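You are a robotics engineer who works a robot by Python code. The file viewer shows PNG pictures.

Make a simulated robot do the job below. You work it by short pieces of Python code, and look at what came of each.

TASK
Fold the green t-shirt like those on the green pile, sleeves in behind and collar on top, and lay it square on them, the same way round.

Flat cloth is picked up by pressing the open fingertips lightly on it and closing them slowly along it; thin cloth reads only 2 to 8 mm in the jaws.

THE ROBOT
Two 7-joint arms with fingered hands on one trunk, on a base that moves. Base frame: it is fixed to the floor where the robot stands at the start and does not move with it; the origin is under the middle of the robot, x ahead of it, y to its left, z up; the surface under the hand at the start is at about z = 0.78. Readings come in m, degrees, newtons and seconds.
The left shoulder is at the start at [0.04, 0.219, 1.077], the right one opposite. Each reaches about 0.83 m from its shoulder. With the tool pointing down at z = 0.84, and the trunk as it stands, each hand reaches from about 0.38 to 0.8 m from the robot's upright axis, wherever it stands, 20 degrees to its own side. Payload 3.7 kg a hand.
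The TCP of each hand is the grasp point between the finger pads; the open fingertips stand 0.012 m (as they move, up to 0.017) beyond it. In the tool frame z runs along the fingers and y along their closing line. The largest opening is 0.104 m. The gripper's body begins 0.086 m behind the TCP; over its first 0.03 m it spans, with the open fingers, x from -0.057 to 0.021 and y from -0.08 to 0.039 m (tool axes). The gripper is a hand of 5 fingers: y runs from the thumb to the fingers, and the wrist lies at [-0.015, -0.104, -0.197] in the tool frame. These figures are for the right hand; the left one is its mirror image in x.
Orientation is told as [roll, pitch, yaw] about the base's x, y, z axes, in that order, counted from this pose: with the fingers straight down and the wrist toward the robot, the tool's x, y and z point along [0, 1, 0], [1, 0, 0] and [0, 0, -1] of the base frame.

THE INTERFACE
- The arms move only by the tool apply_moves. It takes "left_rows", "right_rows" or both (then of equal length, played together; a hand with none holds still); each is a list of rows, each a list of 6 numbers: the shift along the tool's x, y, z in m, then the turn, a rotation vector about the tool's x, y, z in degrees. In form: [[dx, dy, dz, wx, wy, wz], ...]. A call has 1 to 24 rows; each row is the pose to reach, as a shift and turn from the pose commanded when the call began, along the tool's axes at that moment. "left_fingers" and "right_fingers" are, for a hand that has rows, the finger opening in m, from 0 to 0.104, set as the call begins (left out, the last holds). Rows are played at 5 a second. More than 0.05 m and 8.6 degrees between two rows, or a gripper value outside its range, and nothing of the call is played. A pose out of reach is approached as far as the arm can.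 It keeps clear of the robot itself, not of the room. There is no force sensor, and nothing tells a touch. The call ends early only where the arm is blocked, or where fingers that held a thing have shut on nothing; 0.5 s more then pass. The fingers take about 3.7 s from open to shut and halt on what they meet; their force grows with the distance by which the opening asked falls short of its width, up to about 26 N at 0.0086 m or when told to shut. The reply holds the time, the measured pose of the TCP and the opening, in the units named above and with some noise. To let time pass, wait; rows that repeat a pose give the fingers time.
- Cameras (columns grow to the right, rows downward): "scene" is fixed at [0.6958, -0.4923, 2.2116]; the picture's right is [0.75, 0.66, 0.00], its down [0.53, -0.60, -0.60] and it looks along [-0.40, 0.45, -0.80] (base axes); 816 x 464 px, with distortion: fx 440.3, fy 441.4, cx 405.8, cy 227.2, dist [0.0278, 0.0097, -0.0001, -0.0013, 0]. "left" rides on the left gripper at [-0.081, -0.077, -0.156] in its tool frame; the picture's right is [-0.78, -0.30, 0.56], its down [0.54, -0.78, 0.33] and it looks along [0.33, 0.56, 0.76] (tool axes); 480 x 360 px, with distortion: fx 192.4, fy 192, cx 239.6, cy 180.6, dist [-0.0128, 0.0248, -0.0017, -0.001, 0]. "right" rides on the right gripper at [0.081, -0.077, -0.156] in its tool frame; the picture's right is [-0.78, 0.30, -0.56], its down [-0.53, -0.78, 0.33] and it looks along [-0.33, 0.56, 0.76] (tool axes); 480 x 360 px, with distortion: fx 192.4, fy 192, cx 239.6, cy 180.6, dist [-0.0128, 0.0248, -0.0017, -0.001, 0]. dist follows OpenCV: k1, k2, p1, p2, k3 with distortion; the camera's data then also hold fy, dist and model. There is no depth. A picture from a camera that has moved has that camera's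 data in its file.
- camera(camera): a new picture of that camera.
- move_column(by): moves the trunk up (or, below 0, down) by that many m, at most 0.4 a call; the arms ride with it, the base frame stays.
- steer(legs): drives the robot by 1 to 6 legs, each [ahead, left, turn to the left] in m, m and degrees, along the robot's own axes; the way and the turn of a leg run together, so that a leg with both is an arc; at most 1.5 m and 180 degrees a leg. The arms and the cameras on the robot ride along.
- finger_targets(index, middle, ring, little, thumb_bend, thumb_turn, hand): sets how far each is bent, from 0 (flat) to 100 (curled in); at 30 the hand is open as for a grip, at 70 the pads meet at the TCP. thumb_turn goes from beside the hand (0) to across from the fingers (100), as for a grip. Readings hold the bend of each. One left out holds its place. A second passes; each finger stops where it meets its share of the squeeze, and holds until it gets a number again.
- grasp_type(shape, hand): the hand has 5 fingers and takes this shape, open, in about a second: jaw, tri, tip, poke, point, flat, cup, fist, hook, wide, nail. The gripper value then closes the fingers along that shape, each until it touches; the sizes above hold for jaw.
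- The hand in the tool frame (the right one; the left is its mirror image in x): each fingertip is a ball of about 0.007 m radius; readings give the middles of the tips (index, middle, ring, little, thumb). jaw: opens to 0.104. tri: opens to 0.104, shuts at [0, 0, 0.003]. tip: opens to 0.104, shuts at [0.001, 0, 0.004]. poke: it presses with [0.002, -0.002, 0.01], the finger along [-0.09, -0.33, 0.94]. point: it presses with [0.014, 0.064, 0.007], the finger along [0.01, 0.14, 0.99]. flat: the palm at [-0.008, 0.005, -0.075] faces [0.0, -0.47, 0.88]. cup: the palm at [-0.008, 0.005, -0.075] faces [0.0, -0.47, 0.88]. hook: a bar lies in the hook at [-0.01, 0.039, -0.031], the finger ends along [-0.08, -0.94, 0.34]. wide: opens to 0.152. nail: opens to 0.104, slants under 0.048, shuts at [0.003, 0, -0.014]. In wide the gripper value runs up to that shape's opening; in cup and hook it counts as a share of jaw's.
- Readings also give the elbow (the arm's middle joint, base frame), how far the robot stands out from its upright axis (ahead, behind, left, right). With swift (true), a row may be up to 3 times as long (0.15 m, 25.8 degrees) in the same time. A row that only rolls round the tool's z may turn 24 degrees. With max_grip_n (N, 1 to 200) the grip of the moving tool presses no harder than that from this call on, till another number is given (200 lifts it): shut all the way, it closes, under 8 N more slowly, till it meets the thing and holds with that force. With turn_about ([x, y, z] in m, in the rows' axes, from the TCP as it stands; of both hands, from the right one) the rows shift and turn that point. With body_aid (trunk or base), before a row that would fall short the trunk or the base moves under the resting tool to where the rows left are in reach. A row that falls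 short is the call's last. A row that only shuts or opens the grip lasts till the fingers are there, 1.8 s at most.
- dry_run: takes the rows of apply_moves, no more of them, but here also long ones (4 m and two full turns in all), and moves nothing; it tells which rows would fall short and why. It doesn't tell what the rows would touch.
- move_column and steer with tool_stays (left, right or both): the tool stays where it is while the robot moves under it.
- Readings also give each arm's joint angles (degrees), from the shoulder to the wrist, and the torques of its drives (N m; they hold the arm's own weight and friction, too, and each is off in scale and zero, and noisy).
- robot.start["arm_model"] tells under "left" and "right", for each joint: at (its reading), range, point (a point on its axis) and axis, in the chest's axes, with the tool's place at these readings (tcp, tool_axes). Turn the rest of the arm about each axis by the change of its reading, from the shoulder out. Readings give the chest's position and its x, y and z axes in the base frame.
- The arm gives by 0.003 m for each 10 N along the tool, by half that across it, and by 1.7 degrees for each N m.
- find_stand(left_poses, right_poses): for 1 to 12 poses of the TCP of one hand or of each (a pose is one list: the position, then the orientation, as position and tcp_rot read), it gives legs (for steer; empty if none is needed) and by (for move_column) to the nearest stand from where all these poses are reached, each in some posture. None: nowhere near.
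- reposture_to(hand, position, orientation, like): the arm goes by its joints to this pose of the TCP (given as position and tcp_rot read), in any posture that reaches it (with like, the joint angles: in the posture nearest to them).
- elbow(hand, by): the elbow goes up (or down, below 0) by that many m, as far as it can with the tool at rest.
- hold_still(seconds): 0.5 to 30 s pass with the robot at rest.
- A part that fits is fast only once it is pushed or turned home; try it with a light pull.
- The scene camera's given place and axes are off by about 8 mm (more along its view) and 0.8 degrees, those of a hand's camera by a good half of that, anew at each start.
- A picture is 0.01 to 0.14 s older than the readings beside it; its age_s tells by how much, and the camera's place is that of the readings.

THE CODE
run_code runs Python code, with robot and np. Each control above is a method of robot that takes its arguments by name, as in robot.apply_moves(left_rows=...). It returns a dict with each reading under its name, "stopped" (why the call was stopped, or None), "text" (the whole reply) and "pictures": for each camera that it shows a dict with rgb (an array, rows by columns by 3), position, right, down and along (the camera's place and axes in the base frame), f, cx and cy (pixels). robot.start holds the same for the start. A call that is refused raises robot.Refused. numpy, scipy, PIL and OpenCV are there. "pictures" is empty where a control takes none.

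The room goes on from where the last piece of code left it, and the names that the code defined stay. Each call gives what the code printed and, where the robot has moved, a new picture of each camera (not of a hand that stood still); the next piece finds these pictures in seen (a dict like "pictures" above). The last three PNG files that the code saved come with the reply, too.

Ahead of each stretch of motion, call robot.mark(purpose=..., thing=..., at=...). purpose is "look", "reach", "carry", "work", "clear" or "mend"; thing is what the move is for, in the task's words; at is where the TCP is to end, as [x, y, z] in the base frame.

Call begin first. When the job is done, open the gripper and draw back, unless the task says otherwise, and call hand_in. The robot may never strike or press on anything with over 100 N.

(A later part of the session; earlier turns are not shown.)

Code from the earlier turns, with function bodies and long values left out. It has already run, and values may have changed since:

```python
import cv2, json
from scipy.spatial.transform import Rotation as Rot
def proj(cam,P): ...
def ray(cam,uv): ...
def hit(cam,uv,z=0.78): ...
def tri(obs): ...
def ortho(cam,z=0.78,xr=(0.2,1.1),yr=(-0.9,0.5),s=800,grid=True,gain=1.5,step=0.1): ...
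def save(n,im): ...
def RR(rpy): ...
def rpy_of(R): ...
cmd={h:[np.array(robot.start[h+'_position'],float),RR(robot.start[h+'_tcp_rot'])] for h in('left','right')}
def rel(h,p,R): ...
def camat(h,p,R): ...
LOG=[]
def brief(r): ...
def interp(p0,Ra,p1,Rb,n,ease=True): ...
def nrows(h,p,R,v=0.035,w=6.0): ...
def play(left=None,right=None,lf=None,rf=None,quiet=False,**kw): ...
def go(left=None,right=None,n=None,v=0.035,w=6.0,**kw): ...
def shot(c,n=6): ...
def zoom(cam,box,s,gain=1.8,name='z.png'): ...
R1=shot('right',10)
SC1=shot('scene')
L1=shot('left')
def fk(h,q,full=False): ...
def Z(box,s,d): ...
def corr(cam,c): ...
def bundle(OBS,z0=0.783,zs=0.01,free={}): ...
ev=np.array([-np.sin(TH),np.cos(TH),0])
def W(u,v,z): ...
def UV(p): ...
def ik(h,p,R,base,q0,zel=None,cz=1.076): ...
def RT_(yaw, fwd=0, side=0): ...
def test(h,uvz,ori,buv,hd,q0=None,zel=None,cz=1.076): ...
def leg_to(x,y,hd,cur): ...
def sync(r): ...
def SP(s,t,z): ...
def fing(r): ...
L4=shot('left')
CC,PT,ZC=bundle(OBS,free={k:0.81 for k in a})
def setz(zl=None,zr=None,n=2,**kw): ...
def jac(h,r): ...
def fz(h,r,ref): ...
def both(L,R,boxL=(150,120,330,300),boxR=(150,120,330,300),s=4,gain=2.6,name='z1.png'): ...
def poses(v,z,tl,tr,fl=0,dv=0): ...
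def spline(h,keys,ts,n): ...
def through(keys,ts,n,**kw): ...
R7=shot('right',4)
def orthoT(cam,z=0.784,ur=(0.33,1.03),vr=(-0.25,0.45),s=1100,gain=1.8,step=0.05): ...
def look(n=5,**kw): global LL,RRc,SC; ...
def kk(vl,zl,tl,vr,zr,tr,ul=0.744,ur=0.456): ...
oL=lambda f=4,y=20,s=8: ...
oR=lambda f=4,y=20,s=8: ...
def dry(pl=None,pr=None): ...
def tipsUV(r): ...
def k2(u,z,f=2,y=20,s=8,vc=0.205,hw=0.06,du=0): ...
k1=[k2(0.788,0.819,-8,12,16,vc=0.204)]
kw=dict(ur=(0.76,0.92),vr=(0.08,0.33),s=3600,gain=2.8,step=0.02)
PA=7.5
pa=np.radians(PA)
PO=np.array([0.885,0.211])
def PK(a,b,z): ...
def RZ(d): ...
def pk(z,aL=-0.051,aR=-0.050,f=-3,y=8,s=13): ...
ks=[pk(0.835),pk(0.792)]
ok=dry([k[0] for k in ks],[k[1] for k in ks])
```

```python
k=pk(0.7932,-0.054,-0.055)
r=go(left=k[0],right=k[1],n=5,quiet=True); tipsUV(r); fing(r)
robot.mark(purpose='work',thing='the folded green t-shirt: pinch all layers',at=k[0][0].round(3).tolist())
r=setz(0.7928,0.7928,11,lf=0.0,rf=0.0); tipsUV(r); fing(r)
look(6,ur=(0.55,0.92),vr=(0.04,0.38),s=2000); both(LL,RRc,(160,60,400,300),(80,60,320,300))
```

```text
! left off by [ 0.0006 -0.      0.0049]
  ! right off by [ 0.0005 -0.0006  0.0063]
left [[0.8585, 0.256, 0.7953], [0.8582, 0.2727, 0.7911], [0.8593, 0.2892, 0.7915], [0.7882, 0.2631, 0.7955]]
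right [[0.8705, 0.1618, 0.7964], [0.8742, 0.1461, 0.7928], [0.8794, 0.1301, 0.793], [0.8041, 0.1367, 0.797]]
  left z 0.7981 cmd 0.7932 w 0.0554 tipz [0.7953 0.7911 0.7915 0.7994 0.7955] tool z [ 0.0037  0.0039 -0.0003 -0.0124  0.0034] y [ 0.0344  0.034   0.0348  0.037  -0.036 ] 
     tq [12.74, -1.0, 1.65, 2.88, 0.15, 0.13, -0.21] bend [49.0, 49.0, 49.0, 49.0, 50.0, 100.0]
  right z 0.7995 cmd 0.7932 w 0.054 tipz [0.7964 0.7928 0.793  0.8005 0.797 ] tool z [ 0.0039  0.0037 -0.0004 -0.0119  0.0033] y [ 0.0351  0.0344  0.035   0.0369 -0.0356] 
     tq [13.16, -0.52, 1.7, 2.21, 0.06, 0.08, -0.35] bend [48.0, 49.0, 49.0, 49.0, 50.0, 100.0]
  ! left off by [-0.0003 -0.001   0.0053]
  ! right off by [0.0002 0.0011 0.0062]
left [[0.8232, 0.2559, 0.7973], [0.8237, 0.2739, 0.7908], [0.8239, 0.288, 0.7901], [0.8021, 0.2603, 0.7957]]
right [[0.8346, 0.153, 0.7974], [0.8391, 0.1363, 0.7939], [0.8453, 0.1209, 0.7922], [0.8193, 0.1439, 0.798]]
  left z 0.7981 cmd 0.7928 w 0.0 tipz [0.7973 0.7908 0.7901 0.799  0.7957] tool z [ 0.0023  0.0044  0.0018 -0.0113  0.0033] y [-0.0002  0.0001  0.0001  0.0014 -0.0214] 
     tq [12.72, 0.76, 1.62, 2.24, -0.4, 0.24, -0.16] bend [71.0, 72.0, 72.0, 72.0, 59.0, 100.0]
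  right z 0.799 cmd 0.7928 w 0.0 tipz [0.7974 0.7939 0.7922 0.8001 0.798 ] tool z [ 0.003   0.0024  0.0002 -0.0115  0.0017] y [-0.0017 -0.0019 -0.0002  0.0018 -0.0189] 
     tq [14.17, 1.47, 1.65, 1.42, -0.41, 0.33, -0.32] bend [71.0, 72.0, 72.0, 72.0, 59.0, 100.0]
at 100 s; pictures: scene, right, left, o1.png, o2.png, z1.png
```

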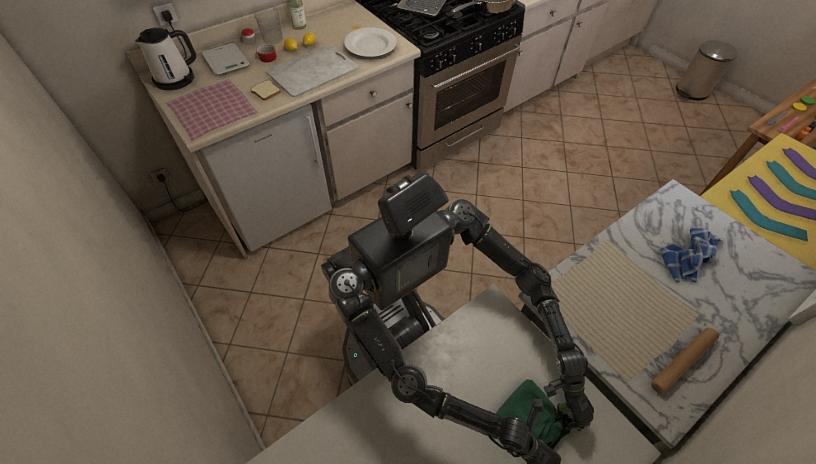

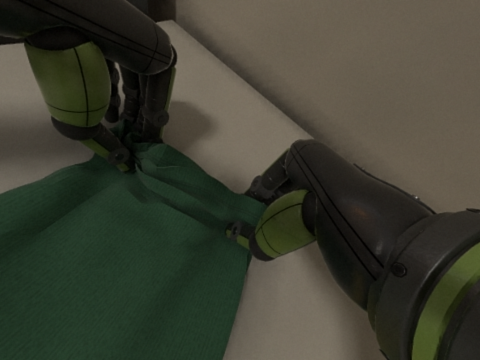

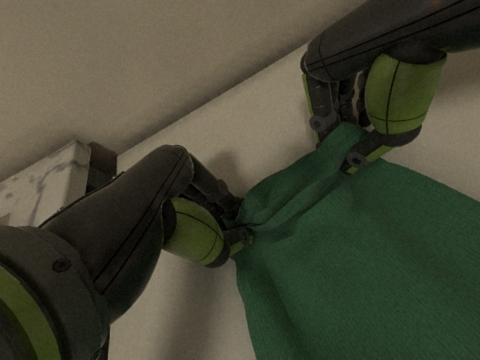

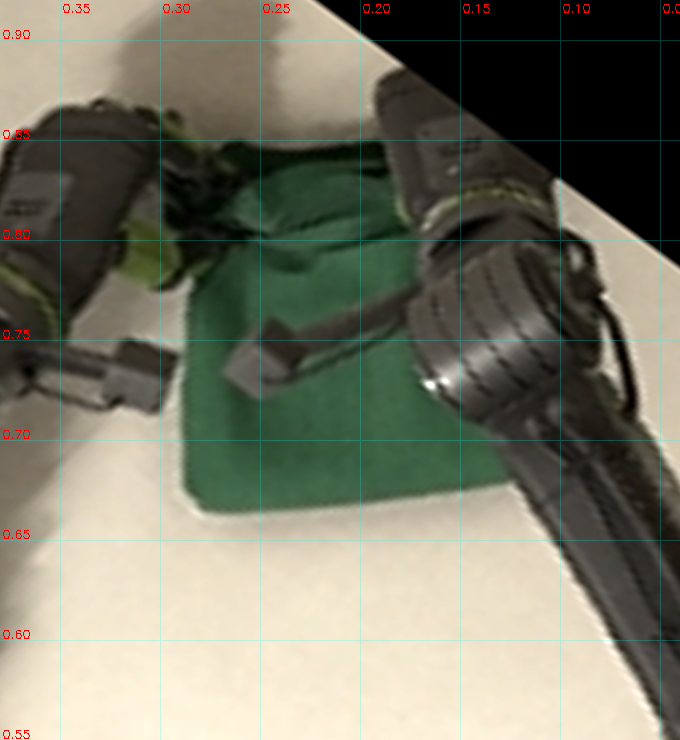

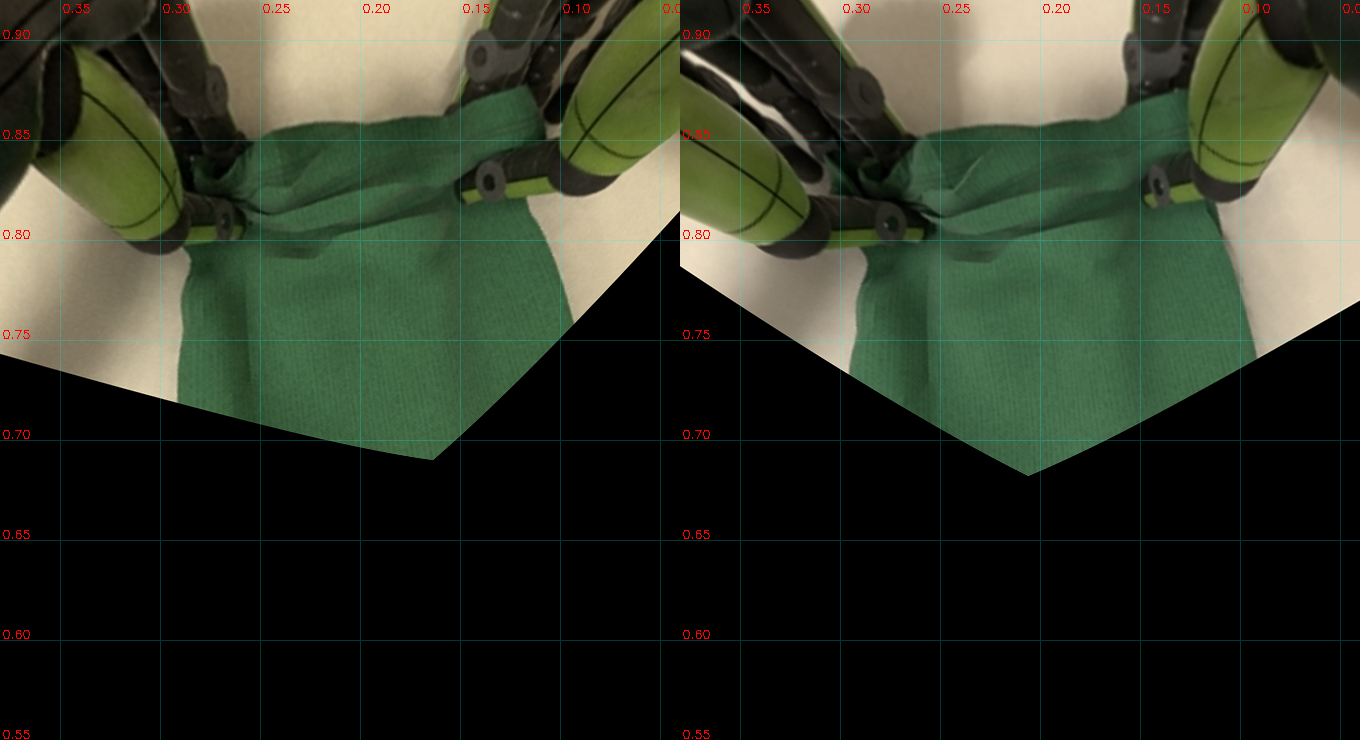

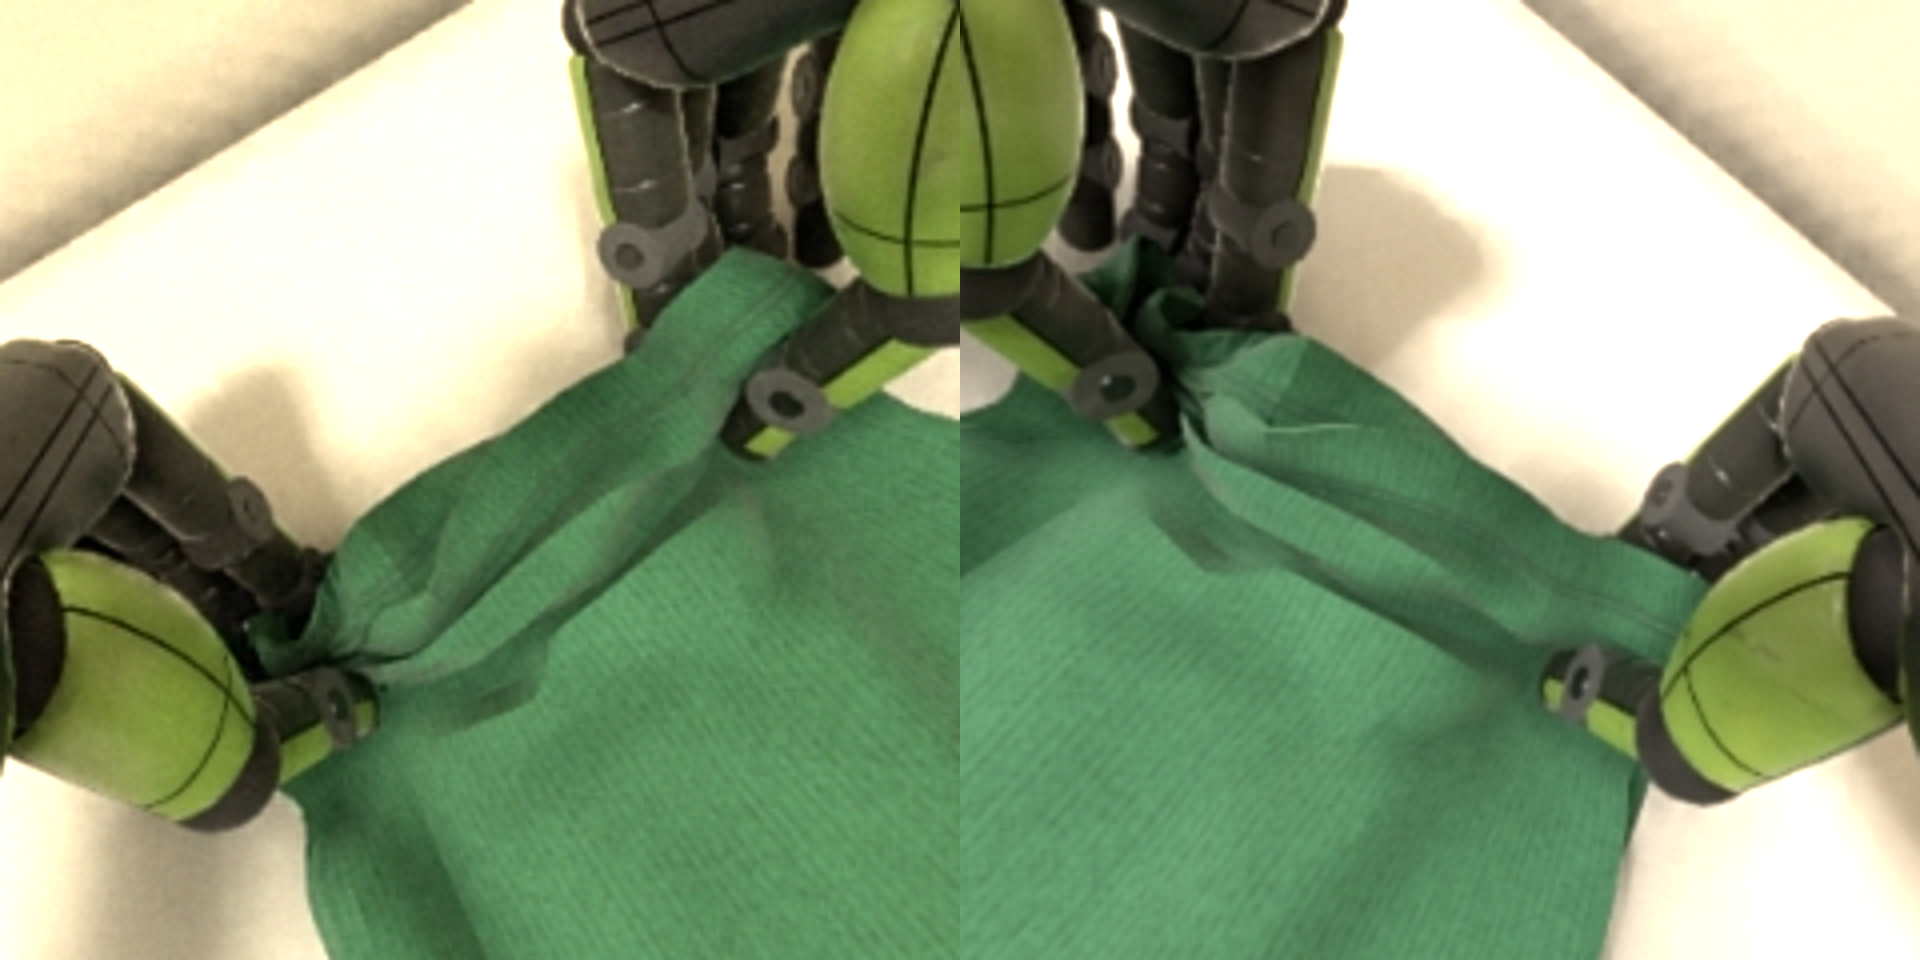

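```python
robot.mark(purpose='carry',thing='the folded green t-shirt',at=PK(-0.16,0.06,0.99).round(3).tolist())
ks=[pk(0.83,-0.064,-0.065,0),pk(0.875,-0.095,-0.096,4)]
r=through(ks,[1,2.2],7); fing(r)
look(5,ur=(0.55,0.92),vr=(0.04,0.38),s=2000)
```

```text
t=102.1 stopped=None
 left: p=[0.8197, 0.0893, 0.8759] rot=[-12.4, -5.6, -11.6] w=0.0 elbow=[0.5449, 0.396, 0.968] q=[65.2, 29.2, -54.9, 86.4, 42.5, -71.4, 49.9]
 right: p=[0.809, -0.0281, 0.8761] rot=[12.5, -5.3, 2.4] w=0.0 elbow=[0.4481, -0.257, 1.0197] q=[78.3, 18.2, -73.7, 71.4, 57.4, -57.6, 44.1]
 base=[0.1729, 0.1102, -11.6] chest=[0.1778, 0.1061, 1.0762] out=[0.69, 0.39, 0.44, 0.38]
  left z 0.8759 cmd 0.875 w 0.0 tipz [0.8748 0.8689 0.8684 0.8778 0.8715] tool z [ 0.0025  0.0044  0.0018 -0.0113  0.003 ] y [ 0.0001  0.0001  0.0001  0.0014 -0.0201] 
     tq [16.01, 0.01, 4.99, 3.57, -0.33, 0.8, -0.07] bend [71.0, 71.0, 72.0, 72.0, 60.0, 100.0]
  right z 0.8761 cmd 0.875 w 0.0 tipz [0.8733 0.871  0.8698 0.8781 0.8725] tool z [ 0.0039  0.0024  0.0002 -0.0115  0.0023] y [-0.0008 -0.0019 -0.0002  0.0018 -0.0183] 
     tq [18.09, 0.67, 6.61, 2.21, -0.24, 1.01, -0.17] bend [71.0, 72.0, 72.0, 72.0, 60.0, 100.0]
at 102 s; pictures: scene, right, left, o1.png, o2.png, z1.png
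```

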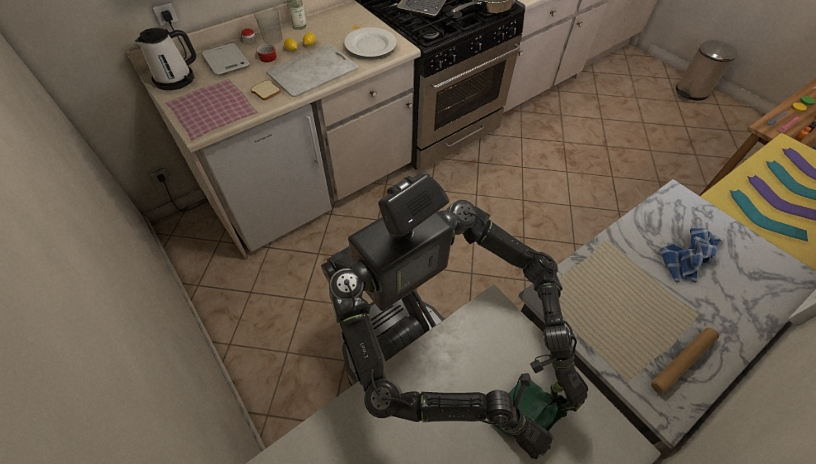

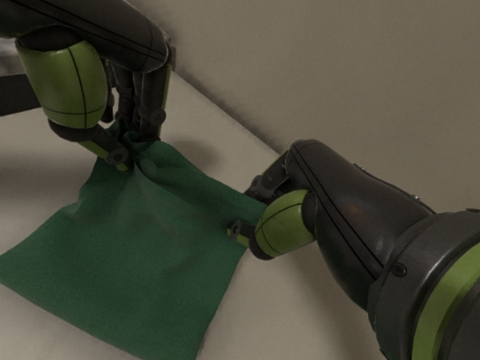

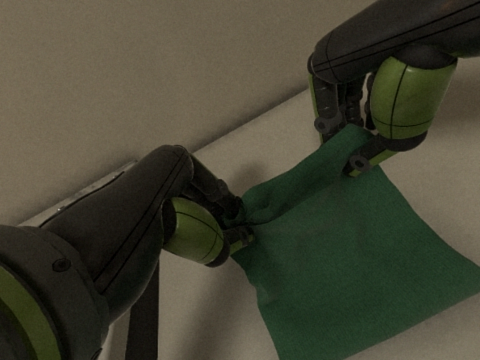

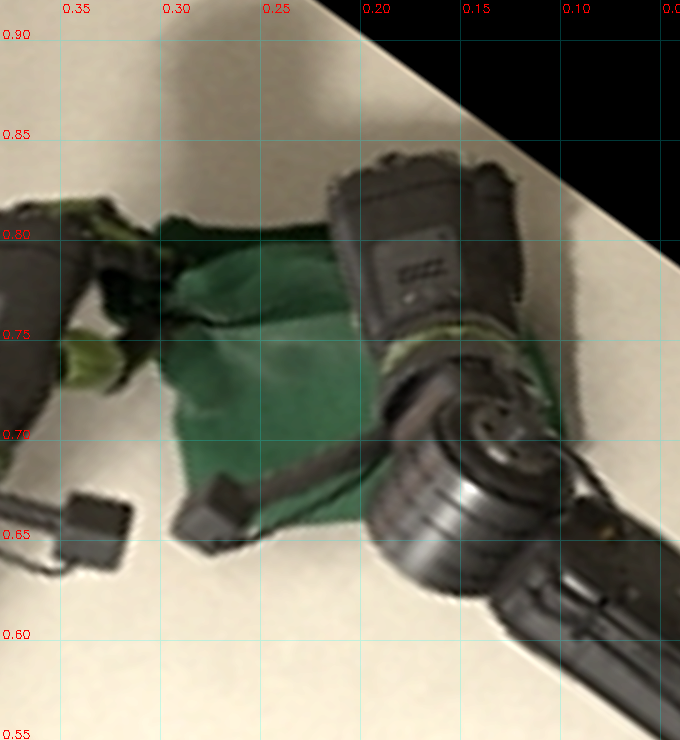

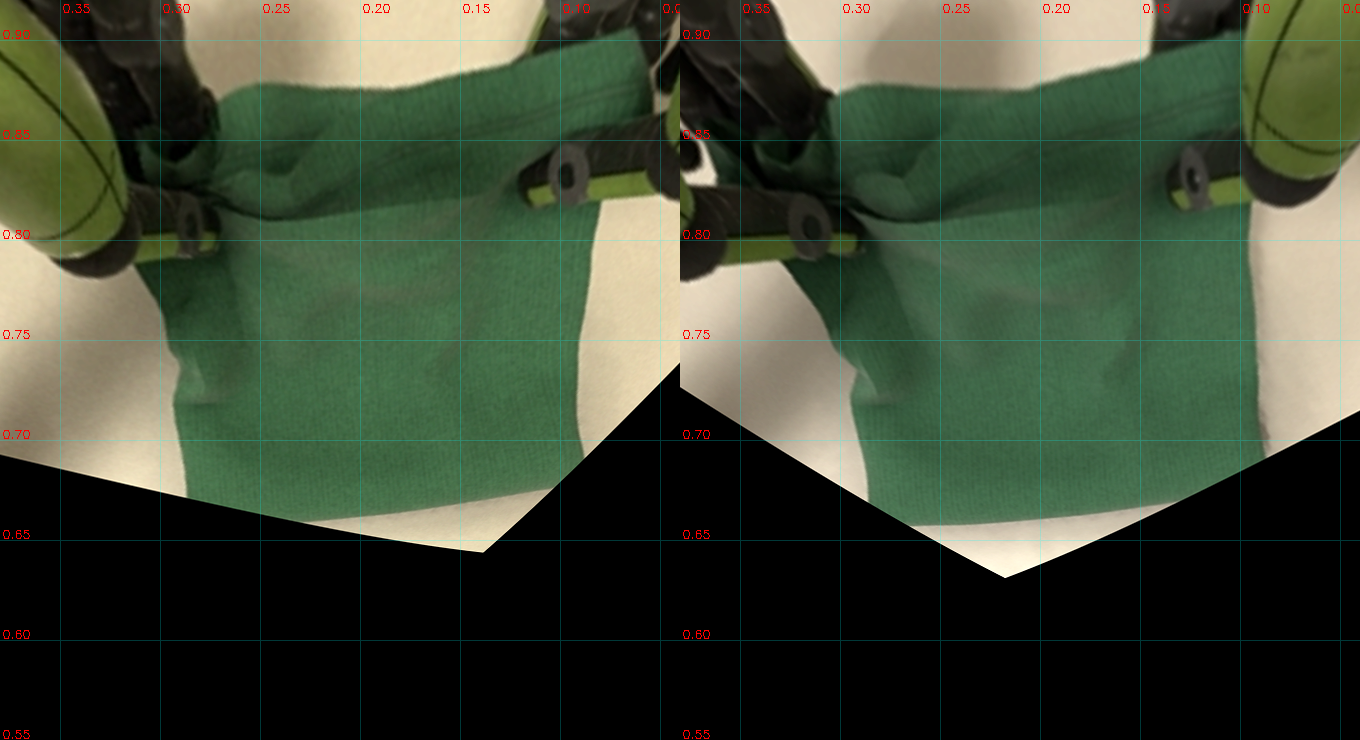

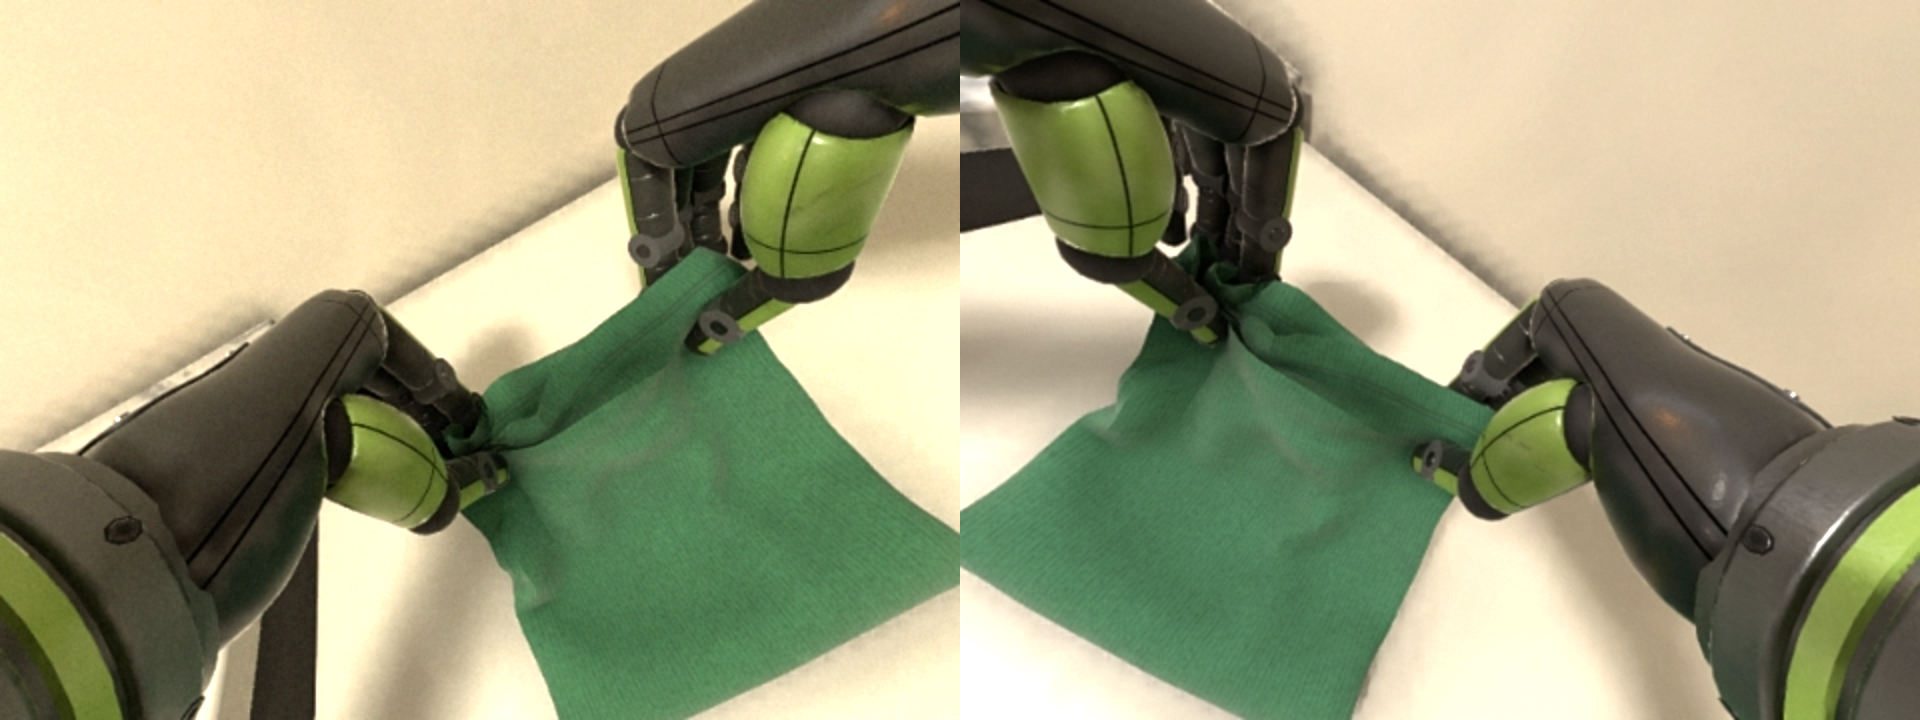

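```python
sc=corr(SC1,CC['scene'])
for uv in [(400,640),(470,790),(525,895)]: print('floor/wall',UV(hit(sc,(uv[0]/2,uv[1]/2),0.0)).round(3))
# vertical room corner: rays from two cameras
def plane_of(cam,p,q):
    n=np.cross(ray(cam,p),ray(cam,q)); return n/np.linalg.norm(n),cam['position']
n1,o1=plane_of(corr(R1,CC['right']),(252,97),(338,2)); n2,o2=plane_of(corr(L4,CC['left']),(135,73),(38,0)); n3,o3=plane_of(corr(L1,CC['left']),(0,0),(1,1))
A=np.array([n1[:2],n2[:2]]);b_=np.array([n1@o1-n1[2]*0.9,n2@o2-n2[2]*0.9]); print('corner',UV(np.r_[np.linalg.solve(A,b_),0.9]).round(3))
def pair(u,v,z,hd,f,sR=3,yR=0,sL=23,yL=16,hw=0.059):
    A=RZ(hd); Pm=Rot.from_rotvec(-np.radians(f)*ev).as_matrix(); c=W(u,v,z)
    return ((c+A@ev*hw,A@Pm@RT_(-yL,0,-sL)),(c-A@ev*hw,A@Pm@RT_(yR,0,sR)))
path=[(0.87,1.03,40),(0.955,1.0,48),(0.89,0.915,40),(0.815,0.84,27),(0.74,0.835,-3)]
last=LOG[-1]
for buv,hd in[((0.28,0.0),-25),((0.27,-0.03),-18),((0.30,0.03),-25)]:
    b=W(*buv,0); base=(b[0],b[1],hd-12); print(buv,hd)
    for i,h in enumerate(('left','right')):
        q=np.array(last[h+'_joint angles'])
        for u,z,f in path:
            k=pair(u,-0.398,z,2,f)[i]
            q,e,pts=ik(h,*k,base,q); print(' ',h,u,round(e,3),q.round(0),'elb',UV(pts[3]).round(2),'wr',UV(pts[5]).round(3),'cam',UV(camat(h,*k)['position']).round(3))
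```

```text
floor/wall [-0.676 -0.571  0.   ]
floor/wall [-0.199 -0.582  0.   ]
floor/wall [ 0.091 -0.577  0.   ]
corner [ 1.071 -0.593  0.9  ]
(0.28, 0.0) -25
  left 0.87 0.0 [ 76.   3. -66.  79.  -4. -73.  74.] elb [0.69 0.05 1.01] wr [ 0.684 -0.228  1.094] cam [ 0.688 -0.336  1.094]
  left 0.955 0.0 [ 75.   3. -70.  61. -15. -54.  81.] elb [0.69 0.05 1.  ] wr [ 0.762 -0.229  1.039] cam [ 0.766 -0.337  1.038]
  left 0.89 0.0 [ 66.   4. -72.  72. -15. -63.  84.] elb [0.67 0.06 0.95] wr [ 0.704 -0.228  0.979] cam [ 0.708 -0.336  0.979]
  left 0.815 0.0 [ 58.   3. -72.  80. -11. -71.  87.] elb [0.65 0.06 0.91] wr [ 0.648 -0.228  0.943] cam [ 0.652 -0.336  0.943]
  left 0.74 0.0 [ 56.  -0. -60.  85.  15. -82.  82.] elb [0.64 0.05 0.91] wr [ 0.646 -0.225  1.005] cam [ 0.65  -0.333  1.005]
  right 0.87 0.0 [ 78.  36. -59.  69.  76. -31.  -1.] elb [ 0.39 -0.48  1.03] wr [ 0.667 -0.489  1.113] cam [ 0.708 -0.389  1.103]
  right 0.955 0.0 [ 74.  16. -42.  38.  94. -25. -45.] elb [ 0.46 -0.41  1.01] wr [ 0.742 -0.49   1.054] cam [ 0.784 -0.39   1.05 ]
  right 0.89 0.0 [ 62.  28. -47.  61.  76. -26. -20.] elb [ 0.4  -0.45  0.95] wr [ 0.687 -0.489  0.998] cam [ 0.728 -0.389  0.988]
  right 0.815 0.0 [ 54.  38. -49.  75.  66. -34.  -5.] elb [ 0.34 -0.47  0.94] wr [ 0.636 -0.489  0.967] cam [ 0.673 -0.389  0.947]
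  right 0.74 0.0 [ 66.  39. -56.  75.  69. -68.   2.] elb [ 0.36 -0.48  0.98] wr [ 0.649 -0.486  1.036] cam [ 0.671 -0.386  0.999]
(0.27, -0.03) -18
  left 0.87 0.0 [ 76.  -1. -66.  77.  -3. -68.  72.] elb [0.66 0.05 1.01] wr [ 0.684 -0.228  1.094] cam [ 0.688 -0.336  1.094]
  left 0.955 0.0 [ 75.  -2. -70.  57. -15. -48.  80.] elb [0.66 0.04 1.  ] wr [ 0.762 -0.229  1.039] cam [ 0.766 -0.337  1.038]
  left 0.89 0.0 [ 66.  -0. -72.  69. -15. -58.  82.] elb [0.65 0.06 0.95] wr [ 0.704 -0.228  0.979] cam [ 0.708 -0.336  0.979]
  left 0.815 0.0 [ 57.  -0. -72.  78. -10. -66.  84.] elb [0.62 0.06 0.91] wr [ 0.648 -0.228  0.943] cam [ 0.652 -0.336  0.943]
  left 0.74 0.0 [ 56.  -3. -61.  83.  17. -79.  78.] elb [0.62 0.05 0.91] wr [ 0.646 -0.225  1.005] cam [ 0.65  -0.333  1.005]
  right 0.87 0.0 [ 79.  47. -66.  80.  64. -29.  18.] elb [ 0.38 -0.53  1.04] wr [ 0.667 -0.489  1.113] cam [ 0.708 -0.389  1.103]
  right 0.955 0.0 [ 76.  32. -63.  56.  81. -14. -11.] elb [ 0.45 -0.48  1.02] wr [ 0.742 -0.49   1.054] cam [ 0.784 -0.39   1.05 ]
  right 0.89 0.0 [ 62.  41. -56.  73.  60. -21.   8.] elb [ 0.4  -0.5   0.97] wr [ 0.687 -0.489  0.998] cam [ 0.728 -0.389  0.988]
  right 0.815 0.0 [ 55.  49. -57.  85.  56. -29.  16.] elb [ 0.34 -0.53  0.96] wr [ 0.636 -0.489  0.967] cam [ 0.673 -0.389  0.947]
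  right 0.74 0.0 [ 66.  50. -61.  86.  70. -65.  13.] elb [ 0.36 -0.53  1.  ] wr [ 0.649 -0.486  1.036] cam [ 0.671 -0.386  0.999]
(0.3, 0.03) -25
  left 0.87 0.0 [ 77.  -2. -69.  74.  -5. -74.  76.] elb [0.7  0.05 1.02] wr [ 0.684 -0.228  1.094] cam [ 0.688 -0.336  1.094]
  left 0.955 0.0 [ 77.  -2. -73.  57. -15. -55.  83.] elb [0.7  0.06 1.01] wr [ 0.762 -0.229  1.039] cam [ 0.766 -0.337  1.038]
  left 0.89 0.0 [ 68.  -1. -75.  67. -15. -65.  87.] elb [0.68 0.06 0.96] wr [ 0.704 -0.228  0.979] cam [ 0.708 -0.336  0.979]
  left 0.815 0.0 [ 60.  -3. -74.  74. -11. -72.  89.] elb [0.66 0.06 0.92] wr [ 0.648 -0.228  0.943] cam [ 0.652 -0.336  0.943]
  left 0.74 0.0 [ 58.  -6. -62.  79.  13. -82.  85.] elb [0.65 0.05 0.92] wr [ 0.646 -0.225  1.005] cam [ 0.65  -0.333  1.005]
  right 0.87 0.0 [ 75.  39. -53.  69.  80. -34.  -9.] elb [ 0.39 -0.46  1.02] wr [ 0.667 -0.489  1.113] cam [ 0.708 -0.389  1.103]
  right 0.955 0.0 [ 73.  19. -39.  40.  95. -28. -48.] elb [ 0.47 -0.39  1.  ] wr [ 0.742 -0.49   1.054] cam [ 0.784 -0.39   1.05 ]
  right 0.89 0.0 [ 61.  32. -45.  61.  83. -27. -27.] elb [ 0.4  -0.43  0.95] wr [ 0.687 -0.489  0.998] cam [ 0.728 -0.389  0.988]
  right 0.815 0.0 [ 54.  42. -48.  75.  74. -34. -12.] elb [ 0.35 -0.45  0.94] wr [ 0.636 -0.489  0.967] cam [ 0.673 -0.389  0.947]
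  right 0.74 0.0 [ 66.  43. -57.  75.  73. -67.  -2.] elb [ 0.36 -0.47  0.99] wr [ 0.649 -0.486  1.036] cam [ 0.671 -0.386  0.999]
at 102 s; pictures: none, as the robot has not moved
```

```python
bC=W(0.285,0.02,0); hC=-24-12
cur=np.array(LOG[-1]['robot x, y, heading']); chest=np.array(LOG[-1]['chest position']); cur[:2]=chest[:2]
def from_C(k):
    Rm=RZ(cur[2]-hC); p=Rm@(k[0]-bC)+np.r_[cur[:2],0]; return (p,Rm@k[1])
tgt=[from_C(k) for k in pair(0.885,-0.398,1.03,2,42)]
print([UV(t[0]).round(3) for t in tgt])
mid=pair(0.765,0.175,0.975,13,18,sR=9,yR=5,sL=17,yL=11)
keys=[mid,tgt]
n=16
pl=spline('left',[k[0] for k in keys],[1,2.4],n);pr=spline('right',[k[1] for k in keys],[1,2.4],n)
print('spacing',[round(float(np.linalg.norm(a[0]-b[0])),3) for a,b in zip(pl,pr)])
if dry(pl,pr):
    r=play(left=pl,right=pr)
    look(4); zoom(R7,(0,150,160,330),6,2.5,'o2.png'); zoom(SC,(280,170,600,464),4,2.2,'o1.png')
```

```text
[array([0.845, 0.061, 1.03 ]), array([ 0.897, -0.045,  1.03 ])]
spacing [0.118, 0.118, 0.118, 0.118, 0.118, 0.118, 0.118, 0.118, 0.118, 0.118, 0.118, 0.118, 0.118, 0.118, 0.118, 0.118]
every row is in reach
t=106.5 stopped=None
 left: p=[0.8394, -0.1171, 1.0301] rot=[-7.8, -46.2, -7.2] w=0.0 elbow=[0.5571, 0.226, 1.0119] q=[77.0, -1.0, -67.1, 71.6, -6.3, -68.4, 74.4]
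 right: p=[0.8683, -0.2308, 1.0301] rot=[3.3, -42.3, 13.9] w=0.0 elbow=[0.3849, -0.3469, 1.0441] q=[81.2, 38.1, -66.1, 65.4, 85.6, -24.5, -7.5]
 base=[0.1729, 0.1102, -11.6] chest=[0.1774, 0.104, 1.0748] out=[0.77, 0.39, 0.28, 0.48]
at 107 s; pictures: scene, right, left, z1.png, o2.png, o1.png
```

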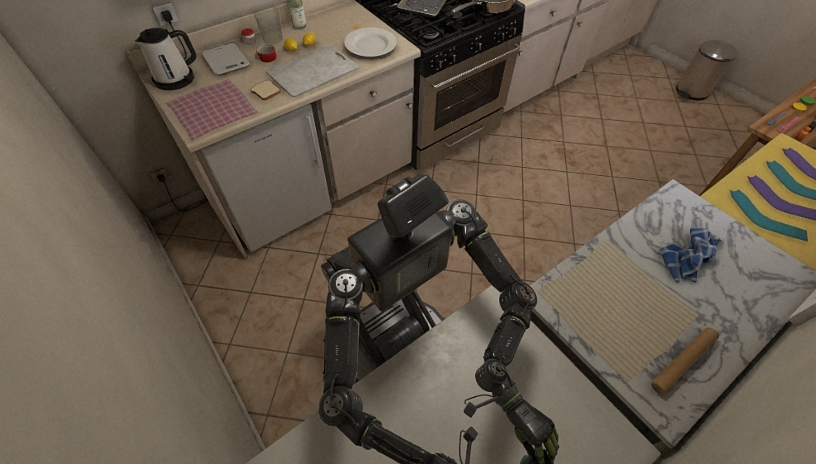

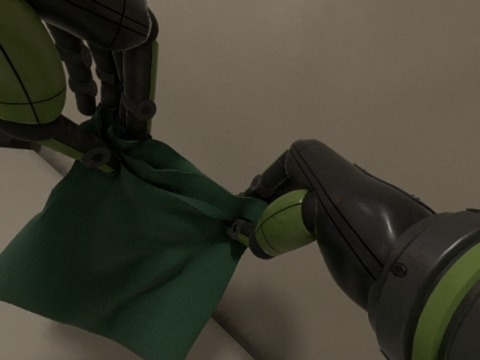

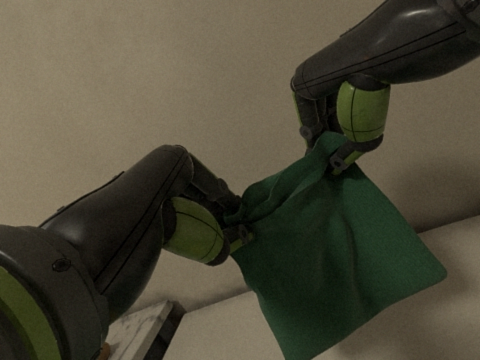

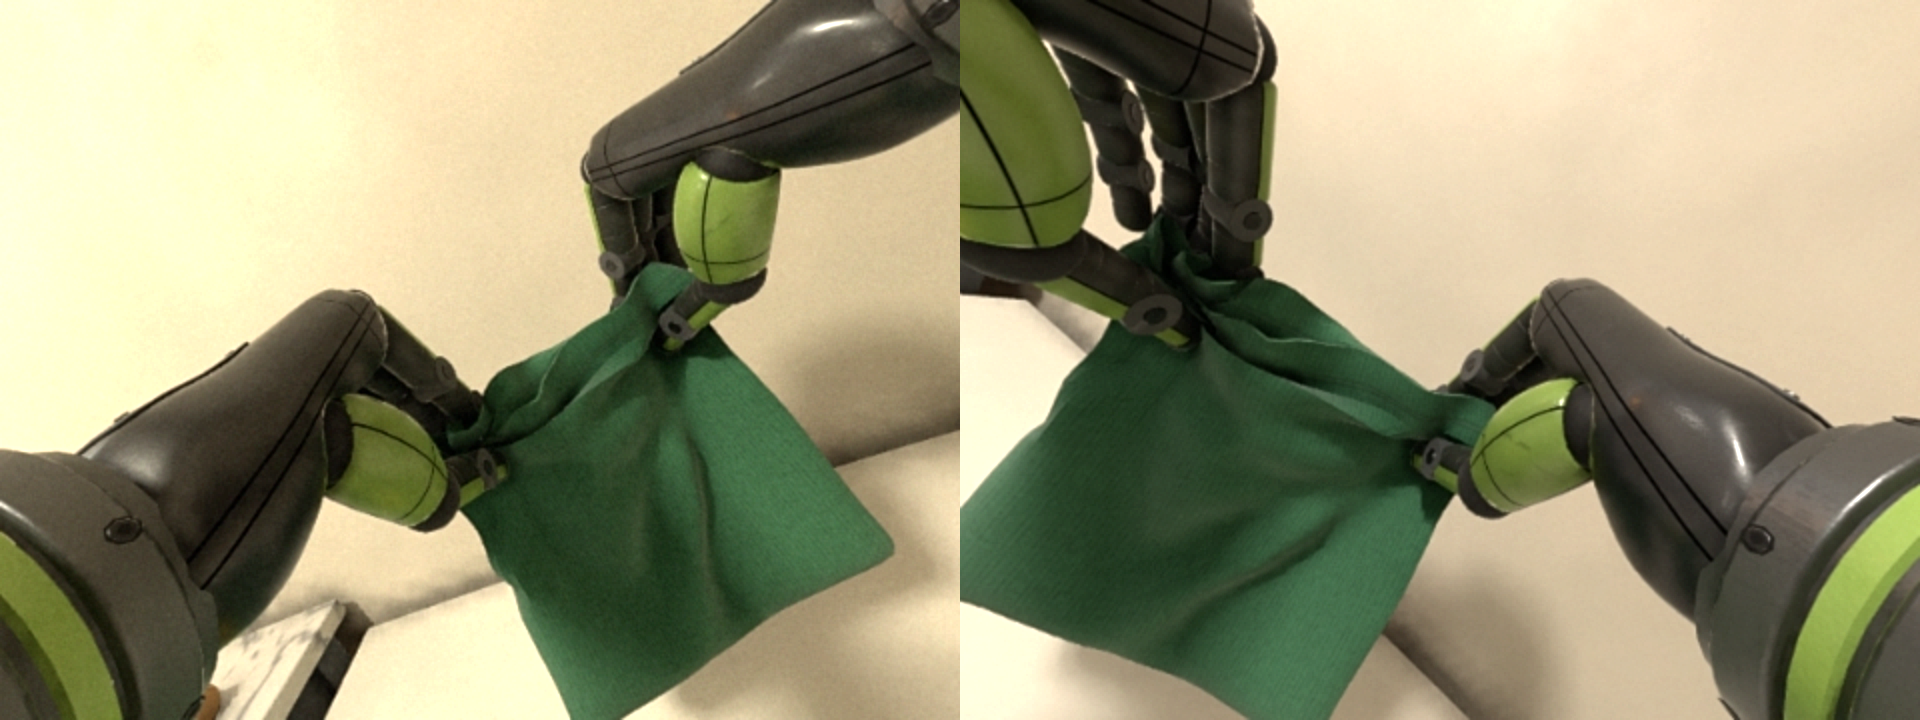

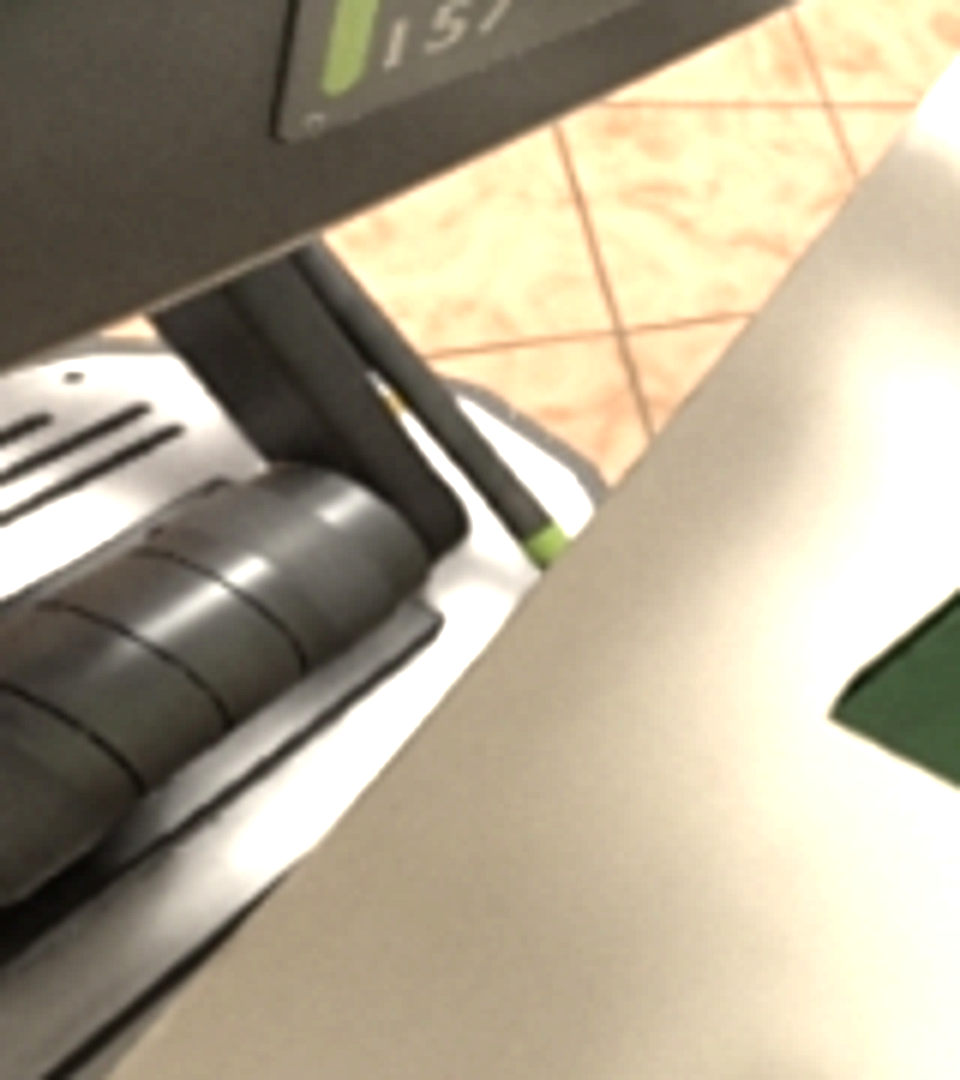

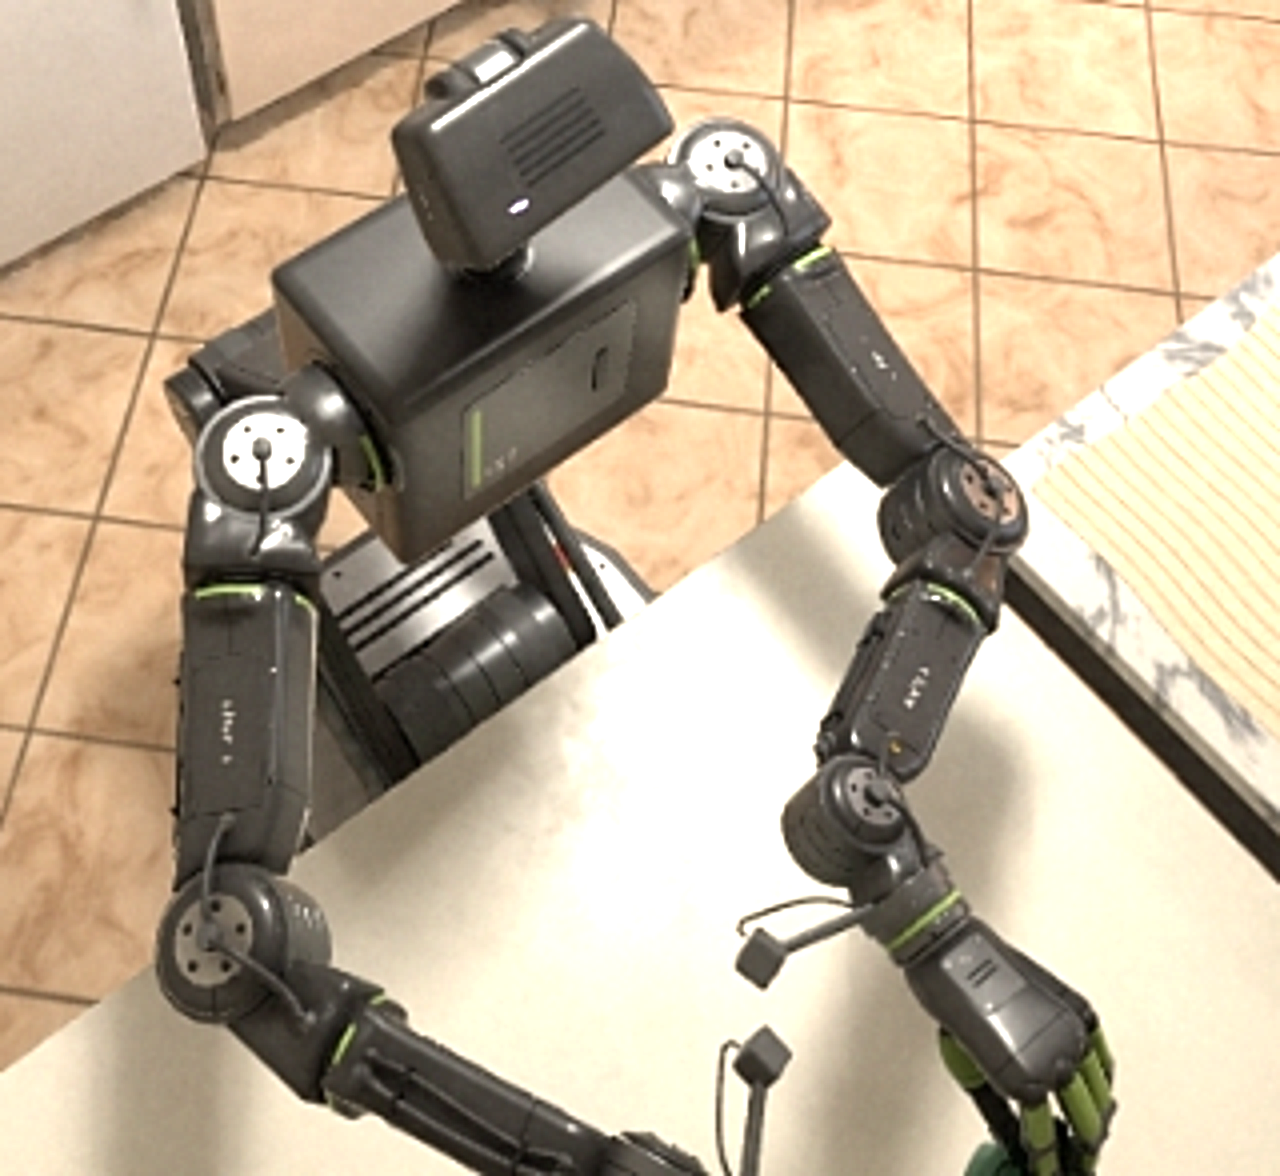

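```python
lg=leg_to(bC[0],bC[1],hC,cur); print(lg)
robot.mark(purpose='carry',thing='the folded green t-shirt, to the green pile',at=W(0.885,-0.34,1.03).round(3).tolist())
r=robot.steer(legs=[lg]); LOG.append(r); brief(r); sync(r)
for h in cmd: print(h,UV(cmd[h][0]).round(3),'elbow',UV(np.array(r[h+'_elbow'])).round(3))
PW=dict(ur=(0.68,1.08),vr=(-0.62,-0.22),s=1900,z=0.815)
look(6,**PW)
```

```text
[0.15620128051618892, -0.09165991549684928, -24.4]
t=109.2 stopped=None
 left: p=[0.7873, -0.5231, 1.0304] rot=[-7.8, -46.3, -32.1] w=0.0 elbow=[0.676, -0.093, 1.012] q=[77.0, -1.0, -67.1, 71.7, -6.4, -68.5, 74.4]
 right: p=[0.7659, -0.6377, 1.0303] rot=[3.5, -42.1, -10.7] w=0.0 elbow=[0.28, -0.54, 1.0429] q=[81.2, 37.9, -65.7, 65.0, 86.9, -25.1, -8.9]
 base=[0.279, -0.0429, -36.8] chest=[0.2801, -0.0437, 1.0747] out=[0.77, 0.39, 0.28, 0.48]
left [ 0.879 -0.348  1.03 ] elbow [0.681 0.05  1.012]
right [ 0.882 -0.465  1.03 ] elbow [ 0.386 -0.47   1.043]
at 110 s; pictures: scene, right, left, o1.png, o2.png, z1.png
```

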